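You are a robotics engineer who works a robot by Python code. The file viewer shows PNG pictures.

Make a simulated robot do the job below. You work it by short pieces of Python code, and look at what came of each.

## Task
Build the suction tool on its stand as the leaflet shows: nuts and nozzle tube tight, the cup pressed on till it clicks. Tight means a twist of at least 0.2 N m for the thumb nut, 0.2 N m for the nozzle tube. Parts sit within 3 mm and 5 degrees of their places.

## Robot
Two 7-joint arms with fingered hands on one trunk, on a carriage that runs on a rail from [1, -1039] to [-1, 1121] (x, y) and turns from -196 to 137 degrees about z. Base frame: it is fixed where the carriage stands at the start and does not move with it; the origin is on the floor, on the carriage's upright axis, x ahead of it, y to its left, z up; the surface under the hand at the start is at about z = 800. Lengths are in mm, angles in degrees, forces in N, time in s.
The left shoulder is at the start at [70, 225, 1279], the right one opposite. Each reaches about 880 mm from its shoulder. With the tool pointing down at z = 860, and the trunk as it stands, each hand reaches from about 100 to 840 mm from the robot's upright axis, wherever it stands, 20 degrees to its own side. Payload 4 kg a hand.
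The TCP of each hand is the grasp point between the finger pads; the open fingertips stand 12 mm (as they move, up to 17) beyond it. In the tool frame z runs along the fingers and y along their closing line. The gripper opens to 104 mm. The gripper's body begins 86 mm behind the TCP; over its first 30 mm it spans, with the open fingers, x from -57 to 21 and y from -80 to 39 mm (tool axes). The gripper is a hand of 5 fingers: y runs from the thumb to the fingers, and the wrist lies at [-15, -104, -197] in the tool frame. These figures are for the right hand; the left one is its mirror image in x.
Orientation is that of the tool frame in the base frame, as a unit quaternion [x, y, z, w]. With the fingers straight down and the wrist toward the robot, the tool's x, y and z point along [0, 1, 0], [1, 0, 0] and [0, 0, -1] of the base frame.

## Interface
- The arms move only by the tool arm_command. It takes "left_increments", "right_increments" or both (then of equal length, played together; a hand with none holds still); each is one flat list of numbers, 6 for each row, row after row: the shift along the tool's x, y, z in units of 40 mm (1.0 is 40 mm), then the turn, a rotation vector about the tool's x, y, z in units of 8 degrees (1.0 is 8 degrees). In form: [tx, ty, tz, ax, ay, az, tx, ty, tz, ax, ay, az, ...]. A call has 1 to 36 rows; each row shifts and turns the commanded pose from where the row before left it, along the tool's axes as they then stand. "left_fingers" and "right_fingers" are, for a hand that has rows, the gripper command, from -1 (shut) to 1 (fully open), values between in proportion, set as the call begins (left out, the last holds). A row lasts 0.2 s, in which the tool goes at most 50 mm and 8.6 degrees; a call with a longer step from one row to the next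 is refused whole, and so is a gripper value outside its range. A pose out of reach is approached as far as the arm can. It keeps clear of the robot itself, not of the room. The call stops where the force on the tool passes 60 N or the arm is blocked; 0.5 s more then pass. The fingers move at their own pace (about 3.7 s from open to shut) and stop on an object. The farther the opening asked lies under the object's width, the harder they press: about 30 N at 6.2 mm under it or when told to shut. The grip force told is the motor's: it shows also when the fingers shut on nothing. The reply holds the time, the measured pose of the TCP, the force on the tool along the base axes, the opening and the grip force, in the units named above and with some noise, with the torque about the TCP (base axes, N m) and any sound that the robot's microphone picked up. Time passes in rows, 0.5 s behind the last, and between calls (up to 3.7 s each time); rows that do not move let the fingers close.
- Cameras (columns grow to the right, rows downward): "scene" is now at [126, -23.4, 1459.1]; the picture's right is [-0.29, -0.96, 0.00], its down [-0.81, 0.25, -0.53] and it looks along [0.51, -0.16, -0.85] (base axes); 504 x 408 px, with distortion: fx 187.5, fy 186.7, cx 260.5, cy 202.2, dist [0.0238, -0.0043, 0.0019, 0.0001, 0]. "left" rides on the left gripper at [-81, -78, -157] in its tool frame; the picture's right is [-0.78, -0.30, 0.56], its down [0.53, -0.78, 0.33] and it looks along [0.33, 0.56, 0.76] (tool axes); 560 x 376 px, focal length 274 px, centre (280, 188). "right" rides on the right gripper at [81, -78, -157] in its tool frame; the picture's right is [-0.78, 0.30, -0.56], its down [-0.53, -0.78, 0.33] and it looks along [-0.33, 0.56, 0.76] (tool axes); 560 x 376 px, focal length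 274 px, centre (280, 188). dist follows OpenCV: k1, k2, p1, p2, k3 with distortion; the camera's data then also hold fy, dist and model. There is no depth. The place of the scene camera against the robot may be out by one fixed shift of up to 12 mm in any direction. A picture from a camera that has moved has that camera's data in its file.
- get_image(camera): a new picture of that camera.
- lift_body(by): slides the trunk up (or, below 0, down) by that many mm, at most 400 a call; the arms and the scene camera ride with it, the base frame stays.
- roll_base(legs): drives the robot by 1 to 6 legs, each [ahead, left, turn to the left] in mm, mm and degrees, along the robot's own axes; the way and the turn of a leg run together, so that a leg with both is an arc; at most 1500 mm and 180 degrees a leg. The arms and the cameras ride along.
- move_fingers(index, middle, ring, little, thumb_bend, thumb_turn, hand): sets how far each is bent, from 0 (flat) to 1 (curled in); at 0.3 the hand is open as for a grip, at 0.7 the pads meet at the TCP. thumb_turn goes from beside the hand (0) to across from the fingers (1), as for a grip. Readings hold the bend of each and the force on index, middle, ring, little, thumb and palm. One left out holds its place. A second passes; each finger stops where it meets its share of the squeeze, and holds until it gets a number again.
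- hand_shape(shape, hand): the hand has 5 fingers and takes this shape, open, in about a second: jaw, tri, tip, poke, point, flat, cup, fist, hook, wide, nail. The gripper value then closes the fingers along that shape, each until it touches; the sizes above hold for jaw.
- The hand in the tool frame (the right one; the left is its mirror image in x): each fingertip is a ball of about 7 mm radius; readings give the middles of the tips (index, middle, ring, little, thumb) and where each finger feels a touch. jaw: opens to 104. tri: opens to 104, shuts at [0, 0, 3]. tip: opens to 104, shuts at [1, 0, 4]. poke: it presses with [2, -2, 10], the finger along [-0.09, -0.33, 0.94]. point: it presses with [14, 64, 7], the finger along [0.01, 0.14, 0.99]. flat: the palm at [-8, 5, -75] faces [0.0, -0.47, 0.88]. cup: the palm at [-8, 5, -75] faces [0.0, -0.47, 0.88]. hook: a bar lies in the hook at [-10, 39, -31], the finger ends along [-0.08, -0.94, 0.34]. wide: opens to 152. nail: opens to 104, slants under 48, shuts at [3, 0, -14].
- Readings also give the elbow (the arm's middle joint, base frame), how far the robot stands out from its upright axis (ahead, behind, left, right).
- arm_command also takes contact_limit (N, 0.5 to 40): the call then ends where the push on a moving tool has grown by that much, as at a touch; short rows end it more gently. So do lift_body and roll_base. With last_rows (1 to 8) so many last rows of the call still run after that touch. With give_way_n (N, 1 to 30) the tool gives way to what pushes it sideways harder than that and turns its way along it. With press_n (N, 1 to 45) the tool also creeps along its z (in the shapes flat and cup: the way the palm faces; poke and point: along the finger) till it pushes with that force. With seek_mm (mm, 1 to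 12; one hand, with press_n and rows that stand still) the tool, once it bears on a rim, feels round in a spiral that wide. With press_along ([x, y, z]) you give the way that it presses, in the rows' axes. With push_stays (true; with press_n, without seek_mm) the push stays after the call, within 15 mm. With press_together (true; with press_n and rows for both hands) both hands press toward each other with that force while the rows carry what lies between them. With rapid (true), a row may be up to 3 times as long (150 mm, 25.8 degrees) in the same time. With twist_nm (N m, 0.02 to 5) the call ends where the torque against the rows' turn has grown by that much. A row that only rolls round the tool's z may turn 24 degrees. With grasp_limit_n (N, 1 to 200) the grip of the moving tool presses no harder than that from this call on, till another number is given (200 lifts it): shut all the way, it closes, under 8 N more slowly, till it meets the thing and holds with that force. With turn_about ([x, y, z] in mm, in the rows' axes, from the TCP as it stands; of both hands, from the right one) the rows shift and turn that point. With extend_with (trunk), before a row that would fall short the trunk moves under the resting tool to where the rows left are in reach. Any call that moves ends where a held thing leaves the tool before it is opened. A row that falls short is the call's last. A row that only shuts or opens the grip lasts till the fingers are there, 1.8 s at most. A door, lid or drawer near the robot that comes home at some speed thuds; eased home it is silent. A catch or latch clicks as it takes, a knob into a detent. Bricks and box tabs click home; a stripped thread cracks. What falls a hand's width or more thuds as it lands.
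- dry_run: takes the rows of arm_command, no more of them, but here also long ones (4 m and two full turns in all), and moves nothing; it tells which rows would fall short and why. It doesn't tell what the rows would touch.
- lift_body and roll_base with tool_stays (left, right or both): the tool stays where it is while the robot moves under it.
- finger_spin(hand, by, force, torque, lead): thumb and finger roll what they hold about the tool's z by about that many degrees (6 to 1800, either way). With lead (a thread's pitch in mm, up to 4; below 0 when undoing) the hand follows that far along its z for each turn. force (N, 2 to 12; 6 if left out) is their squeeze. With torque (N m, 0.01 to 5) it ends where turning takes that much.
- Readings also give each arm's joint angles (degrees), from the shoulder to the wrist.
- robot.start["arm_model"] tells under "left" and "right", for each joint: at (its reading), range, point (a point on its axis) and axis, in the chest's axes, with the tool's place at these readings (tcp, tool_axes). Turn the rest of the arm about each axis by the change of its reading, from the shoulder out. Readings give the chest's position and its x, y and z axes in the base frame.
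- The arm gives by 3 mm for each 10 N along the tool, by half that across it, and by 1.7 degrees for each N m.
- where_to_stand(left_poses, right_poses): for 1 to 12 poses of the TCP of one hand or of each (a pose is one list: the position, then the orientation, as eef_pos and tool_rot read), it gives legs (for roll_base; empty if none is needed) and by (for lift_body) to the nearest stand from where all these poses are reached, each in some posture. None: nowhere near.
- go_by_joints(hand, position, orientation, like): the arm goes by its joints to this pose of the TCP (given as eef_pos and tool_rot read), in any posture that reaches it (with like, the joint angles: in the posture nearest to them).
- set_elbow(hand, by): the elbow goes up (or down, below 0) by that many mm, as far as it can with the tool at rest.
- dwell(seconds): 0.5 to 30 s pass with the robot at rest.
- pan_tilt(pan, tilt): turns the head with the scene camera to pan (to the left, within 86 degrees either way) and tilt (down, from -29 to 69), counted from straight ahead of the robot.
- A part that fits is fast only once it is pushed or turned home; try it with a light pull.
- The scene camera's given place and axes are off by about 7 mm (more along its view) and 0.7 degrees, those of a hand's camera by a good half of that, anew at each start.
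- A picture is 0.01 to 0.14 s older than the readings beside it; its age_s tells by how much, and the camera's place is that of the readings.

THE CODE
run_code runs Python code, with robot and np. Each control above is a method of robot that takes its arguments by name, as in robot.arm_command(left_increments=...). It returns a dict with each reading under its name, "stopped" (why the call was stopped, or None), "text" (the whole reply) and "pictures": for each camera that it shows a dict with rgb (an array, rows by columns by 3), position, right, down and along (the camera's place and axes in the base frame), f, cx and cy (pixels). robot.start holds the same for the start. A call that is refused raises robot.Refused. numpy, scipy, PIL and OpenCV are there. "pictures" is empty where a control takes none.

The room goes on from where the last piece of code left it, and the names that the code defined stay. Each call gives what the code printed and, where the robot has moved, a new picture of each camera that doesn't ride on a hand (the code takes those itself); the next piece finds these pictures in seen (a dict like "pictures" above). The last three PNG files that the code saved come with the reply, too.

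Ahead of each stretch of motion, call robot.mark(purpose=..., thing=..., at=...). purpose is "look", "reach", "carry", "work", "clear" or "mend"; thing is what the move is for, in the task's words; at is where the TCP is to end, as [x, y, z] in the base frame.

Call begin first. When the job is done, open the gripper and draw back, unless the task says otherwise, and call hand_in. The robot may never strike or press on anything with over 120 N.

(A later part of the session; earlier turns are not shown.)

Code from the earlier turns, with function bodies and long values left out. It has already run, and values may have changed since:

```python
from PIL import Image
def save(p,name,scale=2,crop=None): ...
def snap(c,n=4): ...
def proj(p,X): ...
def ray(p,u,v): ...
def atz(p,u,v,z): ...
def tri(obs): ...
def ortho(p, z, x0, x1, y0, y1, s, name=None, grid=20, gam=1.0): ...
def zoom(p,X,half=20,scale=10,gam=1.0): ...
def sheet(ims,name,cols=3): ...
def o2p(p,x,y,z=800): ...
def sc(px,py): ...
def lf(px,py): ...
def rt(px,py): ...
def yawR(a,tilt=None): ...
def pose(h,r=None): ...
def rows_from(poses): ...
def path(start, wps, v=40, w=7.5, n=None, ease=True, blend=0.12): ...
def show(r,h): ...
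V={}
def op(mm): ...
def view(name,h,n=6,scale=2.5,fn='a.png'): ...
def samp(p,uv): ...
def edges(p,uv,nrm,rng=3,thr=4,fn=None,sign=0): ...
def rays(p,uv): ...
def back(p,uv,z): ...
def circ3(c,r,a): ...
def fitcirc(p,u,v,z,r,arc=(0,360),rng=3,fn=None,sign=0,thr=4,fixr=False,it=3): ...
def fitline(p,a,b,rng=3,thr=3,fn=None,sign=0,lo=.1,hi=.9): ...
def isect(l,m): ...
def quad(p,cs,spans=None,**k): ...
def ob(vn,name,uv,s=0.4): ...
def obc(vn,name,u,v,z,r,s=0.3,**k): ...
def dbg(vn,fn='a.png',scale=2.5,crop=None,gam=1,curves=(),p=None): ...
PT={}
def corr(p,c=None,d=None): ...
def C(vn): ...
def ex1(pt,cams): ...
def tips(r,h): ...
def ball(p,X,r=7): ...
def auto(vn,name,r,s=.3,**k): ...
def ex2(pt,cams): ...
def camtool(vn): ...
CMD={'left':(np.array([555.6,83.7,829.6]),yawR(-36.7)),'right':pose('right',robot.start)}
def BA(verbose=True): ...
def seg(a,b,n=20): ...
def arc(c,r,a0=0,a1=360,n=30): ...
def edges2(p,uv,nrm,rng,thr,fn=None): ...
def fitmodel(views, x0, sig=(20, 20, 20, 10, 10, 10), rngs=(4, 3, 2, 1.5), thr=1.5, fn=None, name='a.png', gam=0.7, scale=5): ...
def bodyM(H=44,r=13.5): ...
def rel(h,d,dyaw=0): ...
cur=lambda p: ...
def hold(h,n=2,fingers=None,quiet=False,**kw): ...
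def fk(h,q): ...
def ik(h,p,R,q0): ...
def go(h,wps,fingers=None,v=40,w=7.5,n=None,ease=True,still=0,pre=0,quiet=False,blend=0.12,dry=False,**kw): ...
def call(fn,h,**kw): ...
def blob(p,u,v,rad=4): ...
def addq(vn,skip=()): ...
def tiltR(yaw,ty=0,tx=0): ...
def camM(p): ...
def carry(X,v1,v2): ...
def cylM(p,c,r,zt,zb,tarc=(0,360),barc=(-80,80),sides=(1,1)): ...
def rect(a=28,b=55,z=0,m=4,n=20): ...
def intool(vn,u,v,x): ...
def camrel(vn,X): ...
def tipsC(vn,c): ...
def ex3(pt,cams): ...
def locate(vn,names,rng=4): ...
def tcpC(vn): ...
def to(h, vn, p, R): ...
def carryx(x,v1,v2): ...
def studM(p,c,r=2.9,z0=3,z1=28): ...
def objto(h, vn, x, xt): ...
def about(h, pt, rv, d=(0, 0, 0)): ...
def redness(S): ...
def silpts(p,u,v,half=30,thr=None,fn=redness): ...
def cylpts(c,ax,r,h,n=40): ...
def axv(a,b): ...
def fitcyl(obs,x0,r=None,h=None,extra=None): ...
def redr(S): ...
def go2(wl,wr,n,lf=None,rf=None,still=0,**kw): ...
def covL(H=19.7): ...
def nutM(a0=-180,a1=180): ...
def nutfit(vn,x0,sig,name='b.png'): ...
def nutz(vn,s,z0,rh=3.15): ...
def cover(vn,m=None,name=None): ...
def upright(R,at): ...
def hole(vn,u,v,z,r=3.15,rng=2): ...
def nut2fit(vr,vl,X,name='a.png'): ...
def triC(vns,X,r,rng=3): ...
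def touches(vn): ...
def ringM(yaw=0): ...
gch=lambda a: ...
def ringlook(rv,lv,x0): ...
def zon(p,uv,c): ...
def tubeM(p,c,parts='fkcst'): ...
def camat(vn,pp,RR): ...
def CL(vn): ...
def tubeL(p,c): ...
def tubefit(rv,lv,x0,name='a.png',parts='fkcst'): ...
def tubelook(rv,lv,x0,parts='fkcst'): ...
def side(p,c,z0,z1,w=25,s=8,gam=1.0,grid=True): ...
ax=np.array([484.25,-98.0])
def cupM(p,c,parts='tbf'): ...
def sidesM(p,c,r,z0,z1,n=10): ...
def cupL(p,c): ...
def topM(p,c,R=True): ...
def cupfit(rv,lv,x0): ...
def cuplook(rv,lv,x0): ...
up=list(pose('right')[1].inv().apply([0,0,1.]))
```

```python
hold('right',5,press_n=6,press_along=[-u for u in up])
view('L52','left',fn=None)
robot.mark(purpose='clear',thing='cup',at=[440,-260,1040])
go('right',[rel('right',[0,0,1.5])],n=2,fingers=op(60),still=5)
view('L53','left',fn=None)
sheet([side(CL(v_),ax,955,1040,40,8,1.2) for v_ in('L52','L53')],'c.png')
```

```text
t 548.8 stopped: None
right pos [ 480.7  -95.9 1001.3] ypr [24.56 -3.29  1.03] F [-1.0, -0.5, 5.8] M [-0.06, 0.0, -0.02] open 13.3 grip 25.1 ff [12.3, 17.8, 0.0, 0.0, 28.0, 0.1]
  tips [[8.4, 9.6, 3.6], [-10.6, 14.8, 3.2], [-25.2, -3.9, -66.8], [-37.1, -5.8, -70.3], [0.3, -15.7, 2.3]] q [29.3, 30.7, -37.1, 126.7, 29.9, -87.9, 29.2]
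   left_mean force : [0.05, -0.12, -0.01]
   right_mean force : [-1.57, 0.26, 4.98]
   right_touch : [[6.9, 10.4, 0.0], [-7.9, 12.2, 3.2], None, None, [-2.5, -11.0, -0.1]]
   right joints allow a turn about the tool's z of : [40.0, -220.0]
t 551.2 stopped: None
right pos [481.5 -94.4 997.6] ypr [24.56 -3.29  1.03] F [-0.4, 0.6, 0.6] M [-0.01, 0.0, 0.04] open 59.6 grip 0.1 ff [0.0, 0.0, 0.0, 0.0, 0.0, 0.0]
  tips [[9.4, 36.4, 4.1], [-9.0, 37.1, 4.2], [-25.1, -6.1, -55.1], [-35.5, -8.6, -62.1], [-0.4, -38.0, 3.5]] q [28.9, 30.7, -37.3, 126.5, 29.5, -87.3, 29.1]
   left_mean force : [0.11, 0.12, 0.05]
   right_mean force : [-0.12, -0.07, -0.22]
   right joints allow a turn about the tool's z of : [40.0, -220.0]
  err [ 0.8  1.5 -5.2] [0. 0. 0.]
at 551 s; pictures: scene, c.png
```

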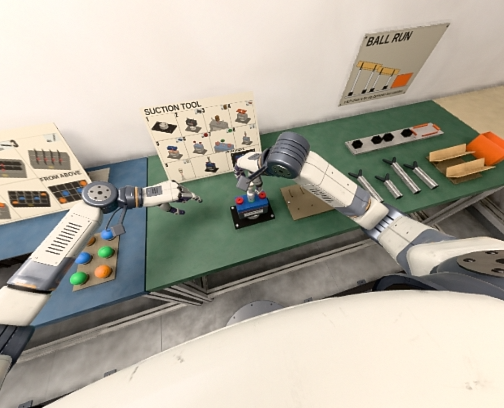

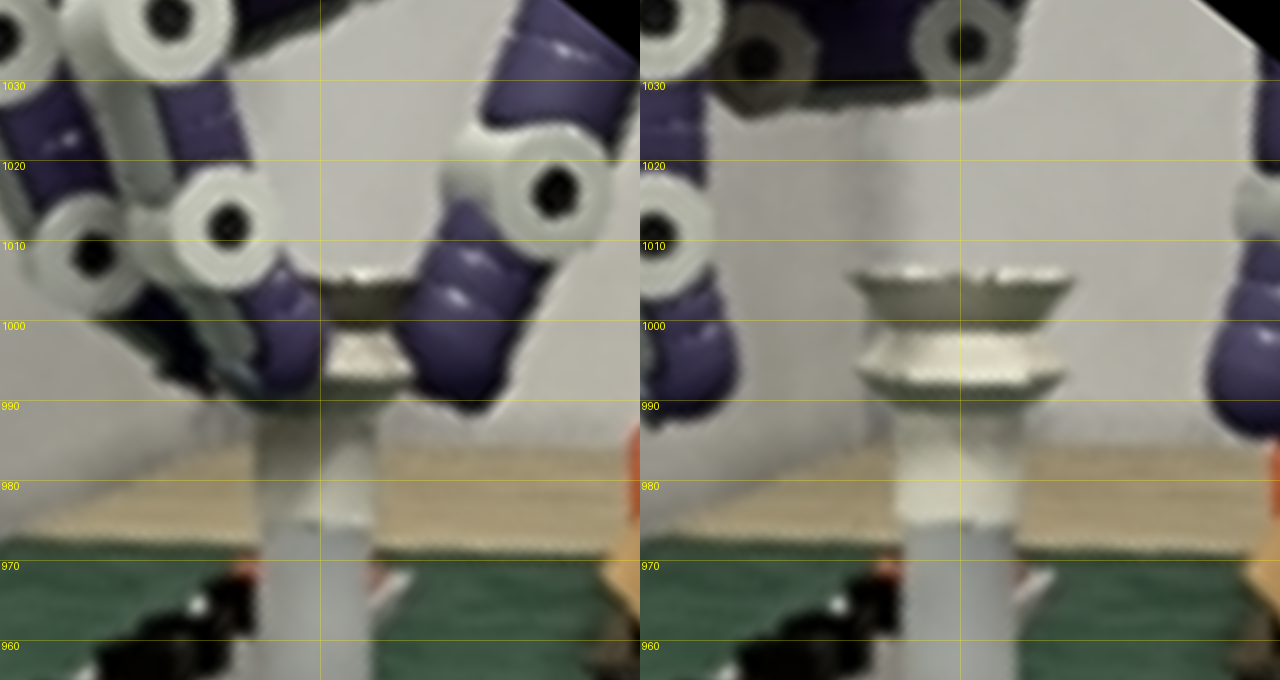

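```python
CMD['right']=pose('right'); p0,Rr=CMD['right']
robot.mark(purpose='clear',thing='suction tool',at=[470,-270,1040])
wr=[(p0+Rr.apply([-25,0,0])+[0,0,22],Rr),(p0+Rr.apply([-55,0,0])+[0,0,40],Rr),(np.array([470,-270,1040.]),yawR(20))]
wl=[(CMD['left'][0]+[-15,70,35],CMD['left'][1])]
go('right',wr,dry=True); go('left',wl,dry=True)
go2(wl,wr,10,lf=1,rf=1)
view('R80','right',fn='a.png'); view('L54','left',fn='b.png'); view('S5','scene',fn=None)
locate('R80',['sNR','sNL','sFL','sFR','tsc']); p=C('R80')
for n in('n1t','n2t'): print(n,fitcirc(p,*proj(p,PT[n])[0],PT[n][2],3.15,rng=2)[2],PT[n])
sheet([Image.fromarray(np.clip(V[v_]['rgb'],0,255).astype(np.uint8)).crop((0,60,504,320)).resize((1260,650),Image.BICUBIC) for v_ in('S0','S5')],'c.png',1)
```

```text
7 every row is in reach
right fingertips at the last pose, as now bent (base frame): [[501.0, -250.0, 1038.0], [507.0, -267.0, 1038.0], [471.0, -297.0, 1097.0], [474.0, -307.0, 1104.0], [434.0, -284.0, 1039.0]]
4 every row is in reach
left fingertips at the last pose, as now bent (base frame): [[496.0, 139.0, 968.0], [499.0, 199.0, 995.0], [516.0, 207.0, 1001.0], [527.0, 211.0, 1007.0], [491.0, 207.0, 935.0]]
t 553.7 stopped: None
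left pos [492.8 173.5 955. ] ypr [-85.74 -26.73  -0.07] F [-0.9, -0.1, 0.8] M [-0.02, 0.06, -0.02] open 99.0 grip 0.1 ff [0.0, 0.0, 0.0, 0.1, 0.1, 0.1]
  tips [[1.1, 59.0, 2.5], [8.2, -4.2, -46.9], [24.4, -7.5, -54.7], [35.7, -8.4, -61.7], [0.0, -59.0, 2.0]] q [28.3, 48.3, -34.5, 92.4, 114.0, -66.2, -74.2]
right pos [ 469.8 -270.9 1040.4] ypr [19.95  0.    0.  ] F [0.0, 0.5, 0.4] M [-0.02, -0.02, 0.02] open 97.9 grip 0.1 ff [0.0, 0.0, 0.0, 0.1, 0.1, 0.1]
  tips [[9.3, 56.6, 2.8], [-9.3, 58.6, 4.5], [-25.1, -6.1, -55.1], [-35.5, -8.6, -62.1], [0.0, -59.2, 2.1]] q [18.5, 54.8, -11.6, 128.4, 54.6, -82.7, 19.9]
   left joints allow a turn about the tool's z of : [130.0, -50.0]
   right joints allow a turn about the tool's z of : [50.0, -210.0]
R80 corr [ 0.71 -0.26 -0.35 -0.02 -0.04 -0.05] {'sNR': 0.04, 'sNL': 0.1, 'sFR': 0.06, 'tsc': 0.03}
n1t [485.81 -56.84 916.86] [485.89 -57.4  916.86]
n2t [ 484.42 -138.74  916.62] [ 484.36 -139.18  916.62]
at 555 s; pictures: scene, a.png, b.png, c.png
```

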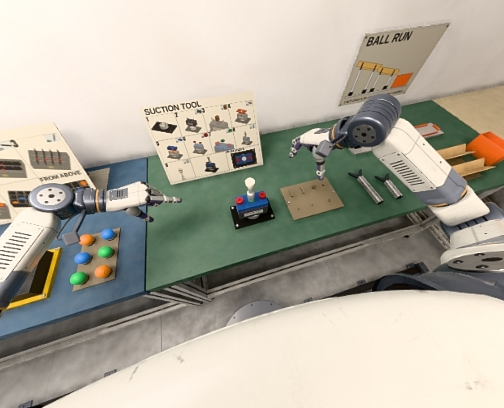

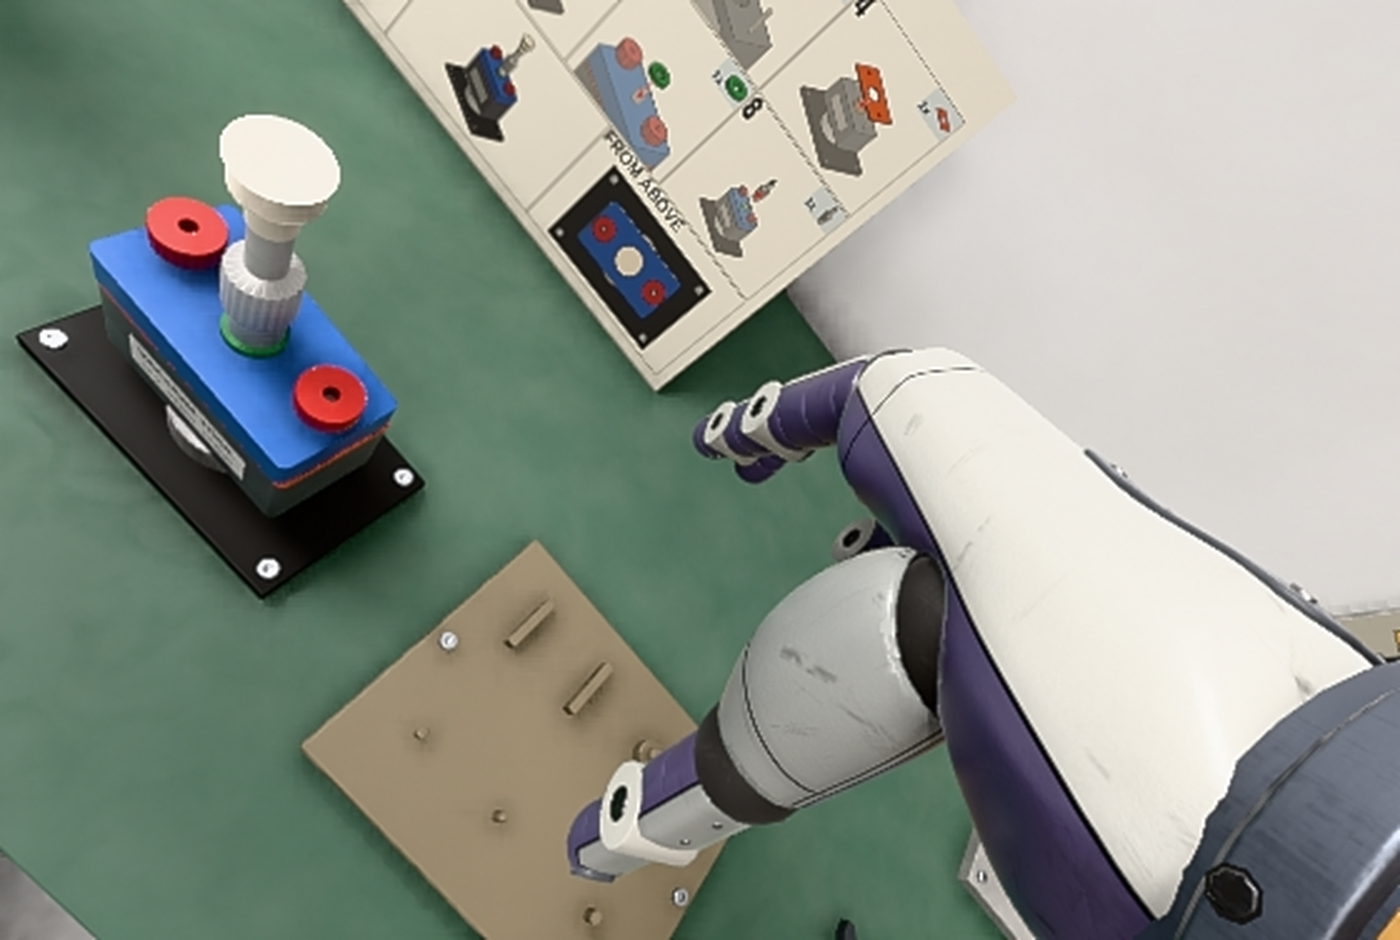

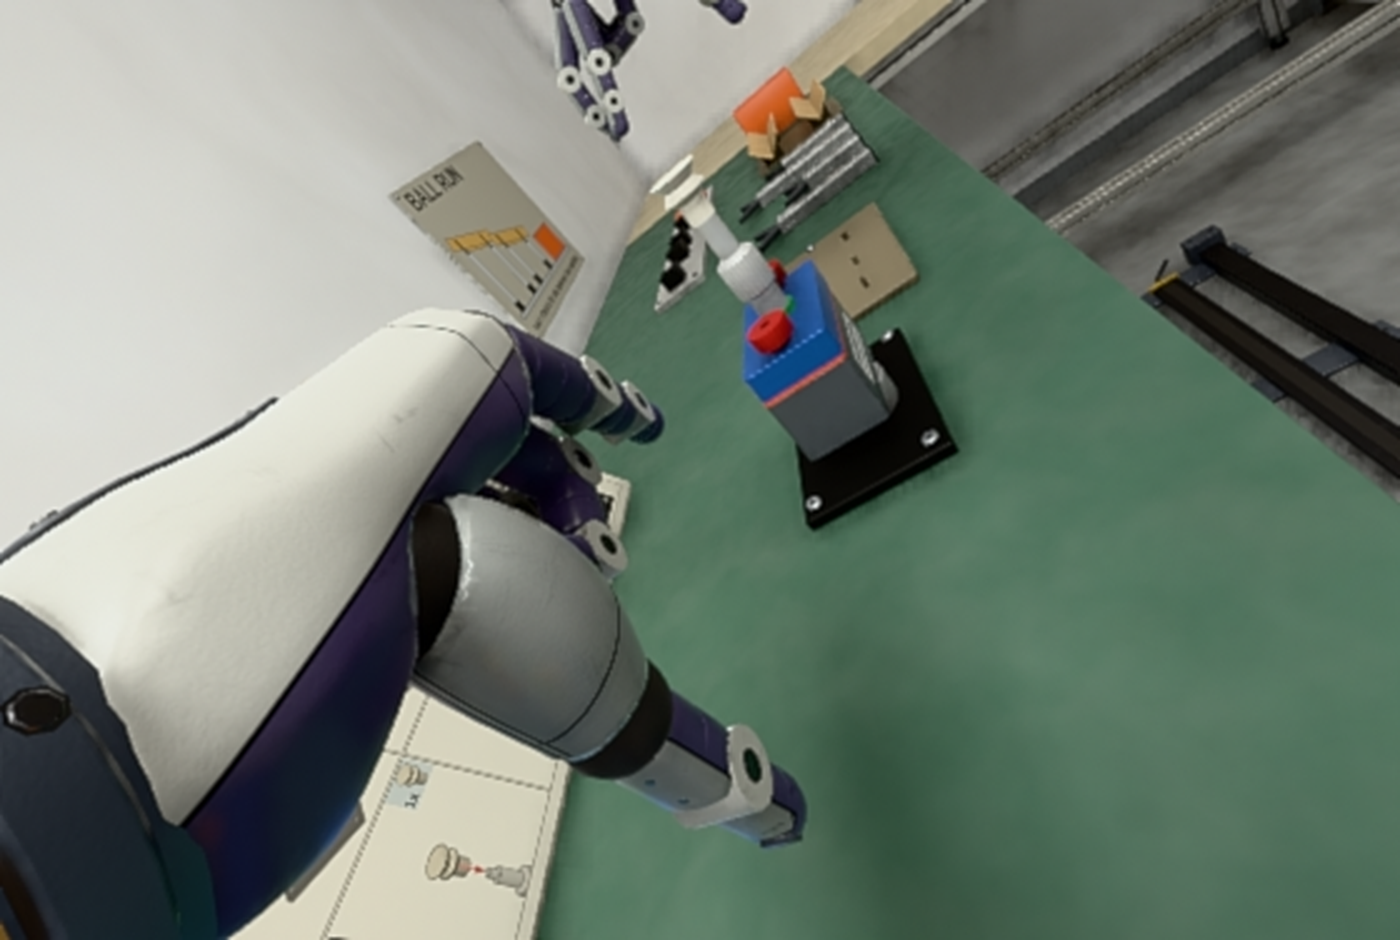

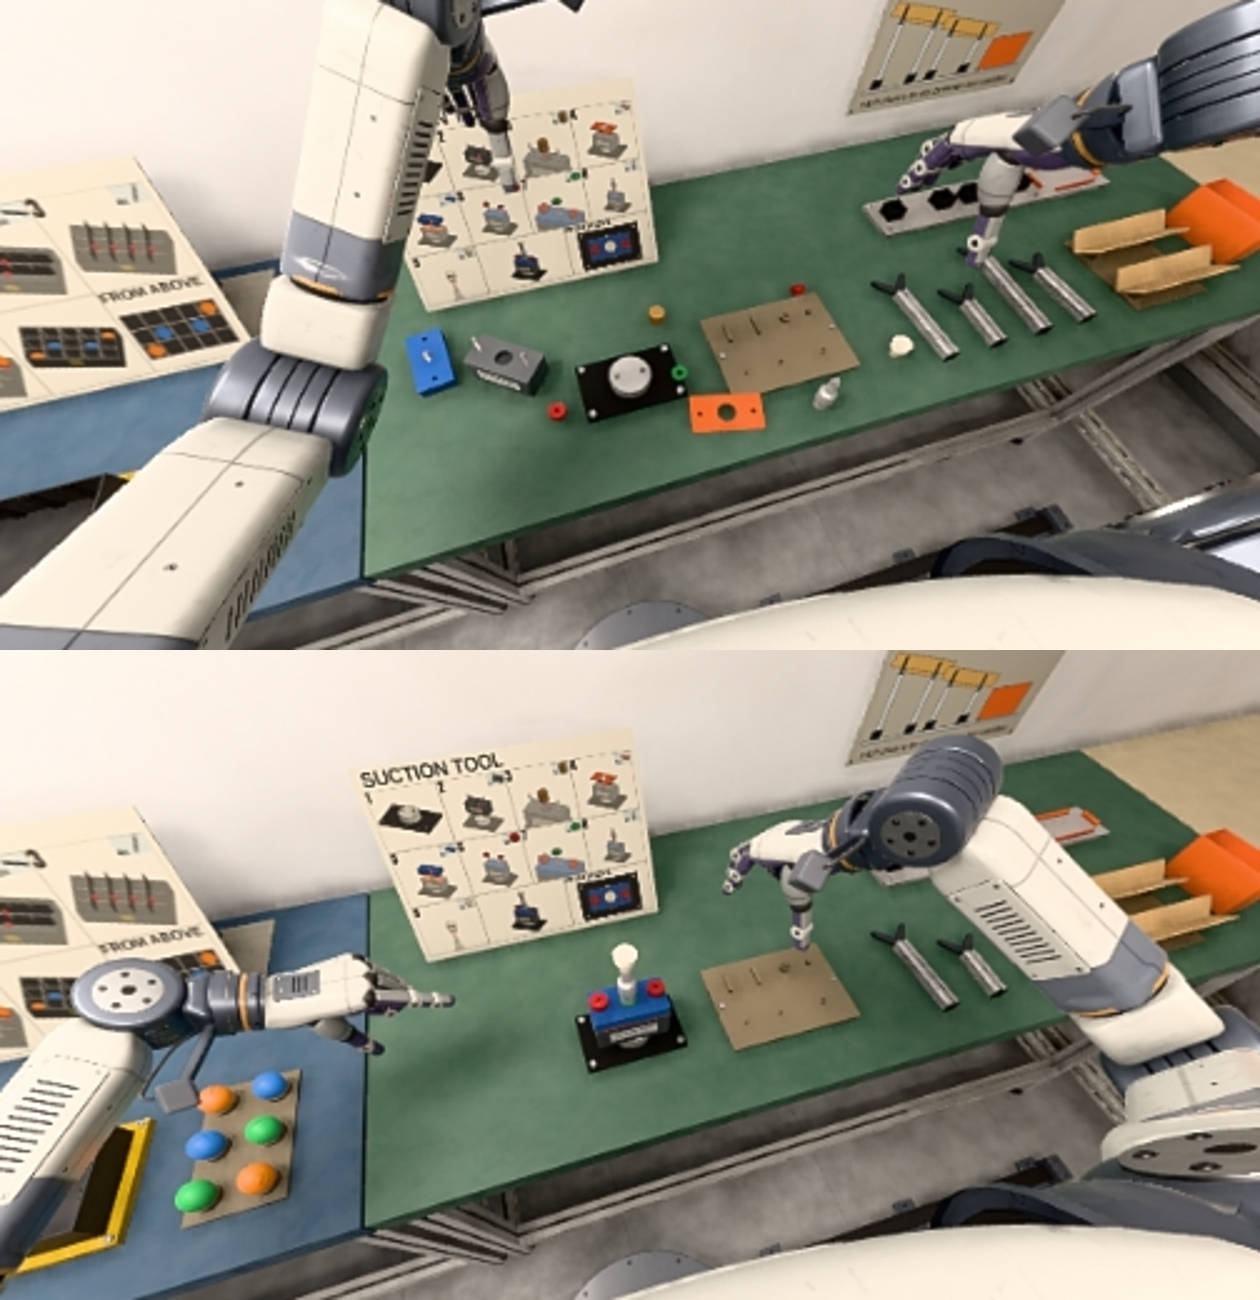

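Request:
hand_in()

```text
Handed in.
```

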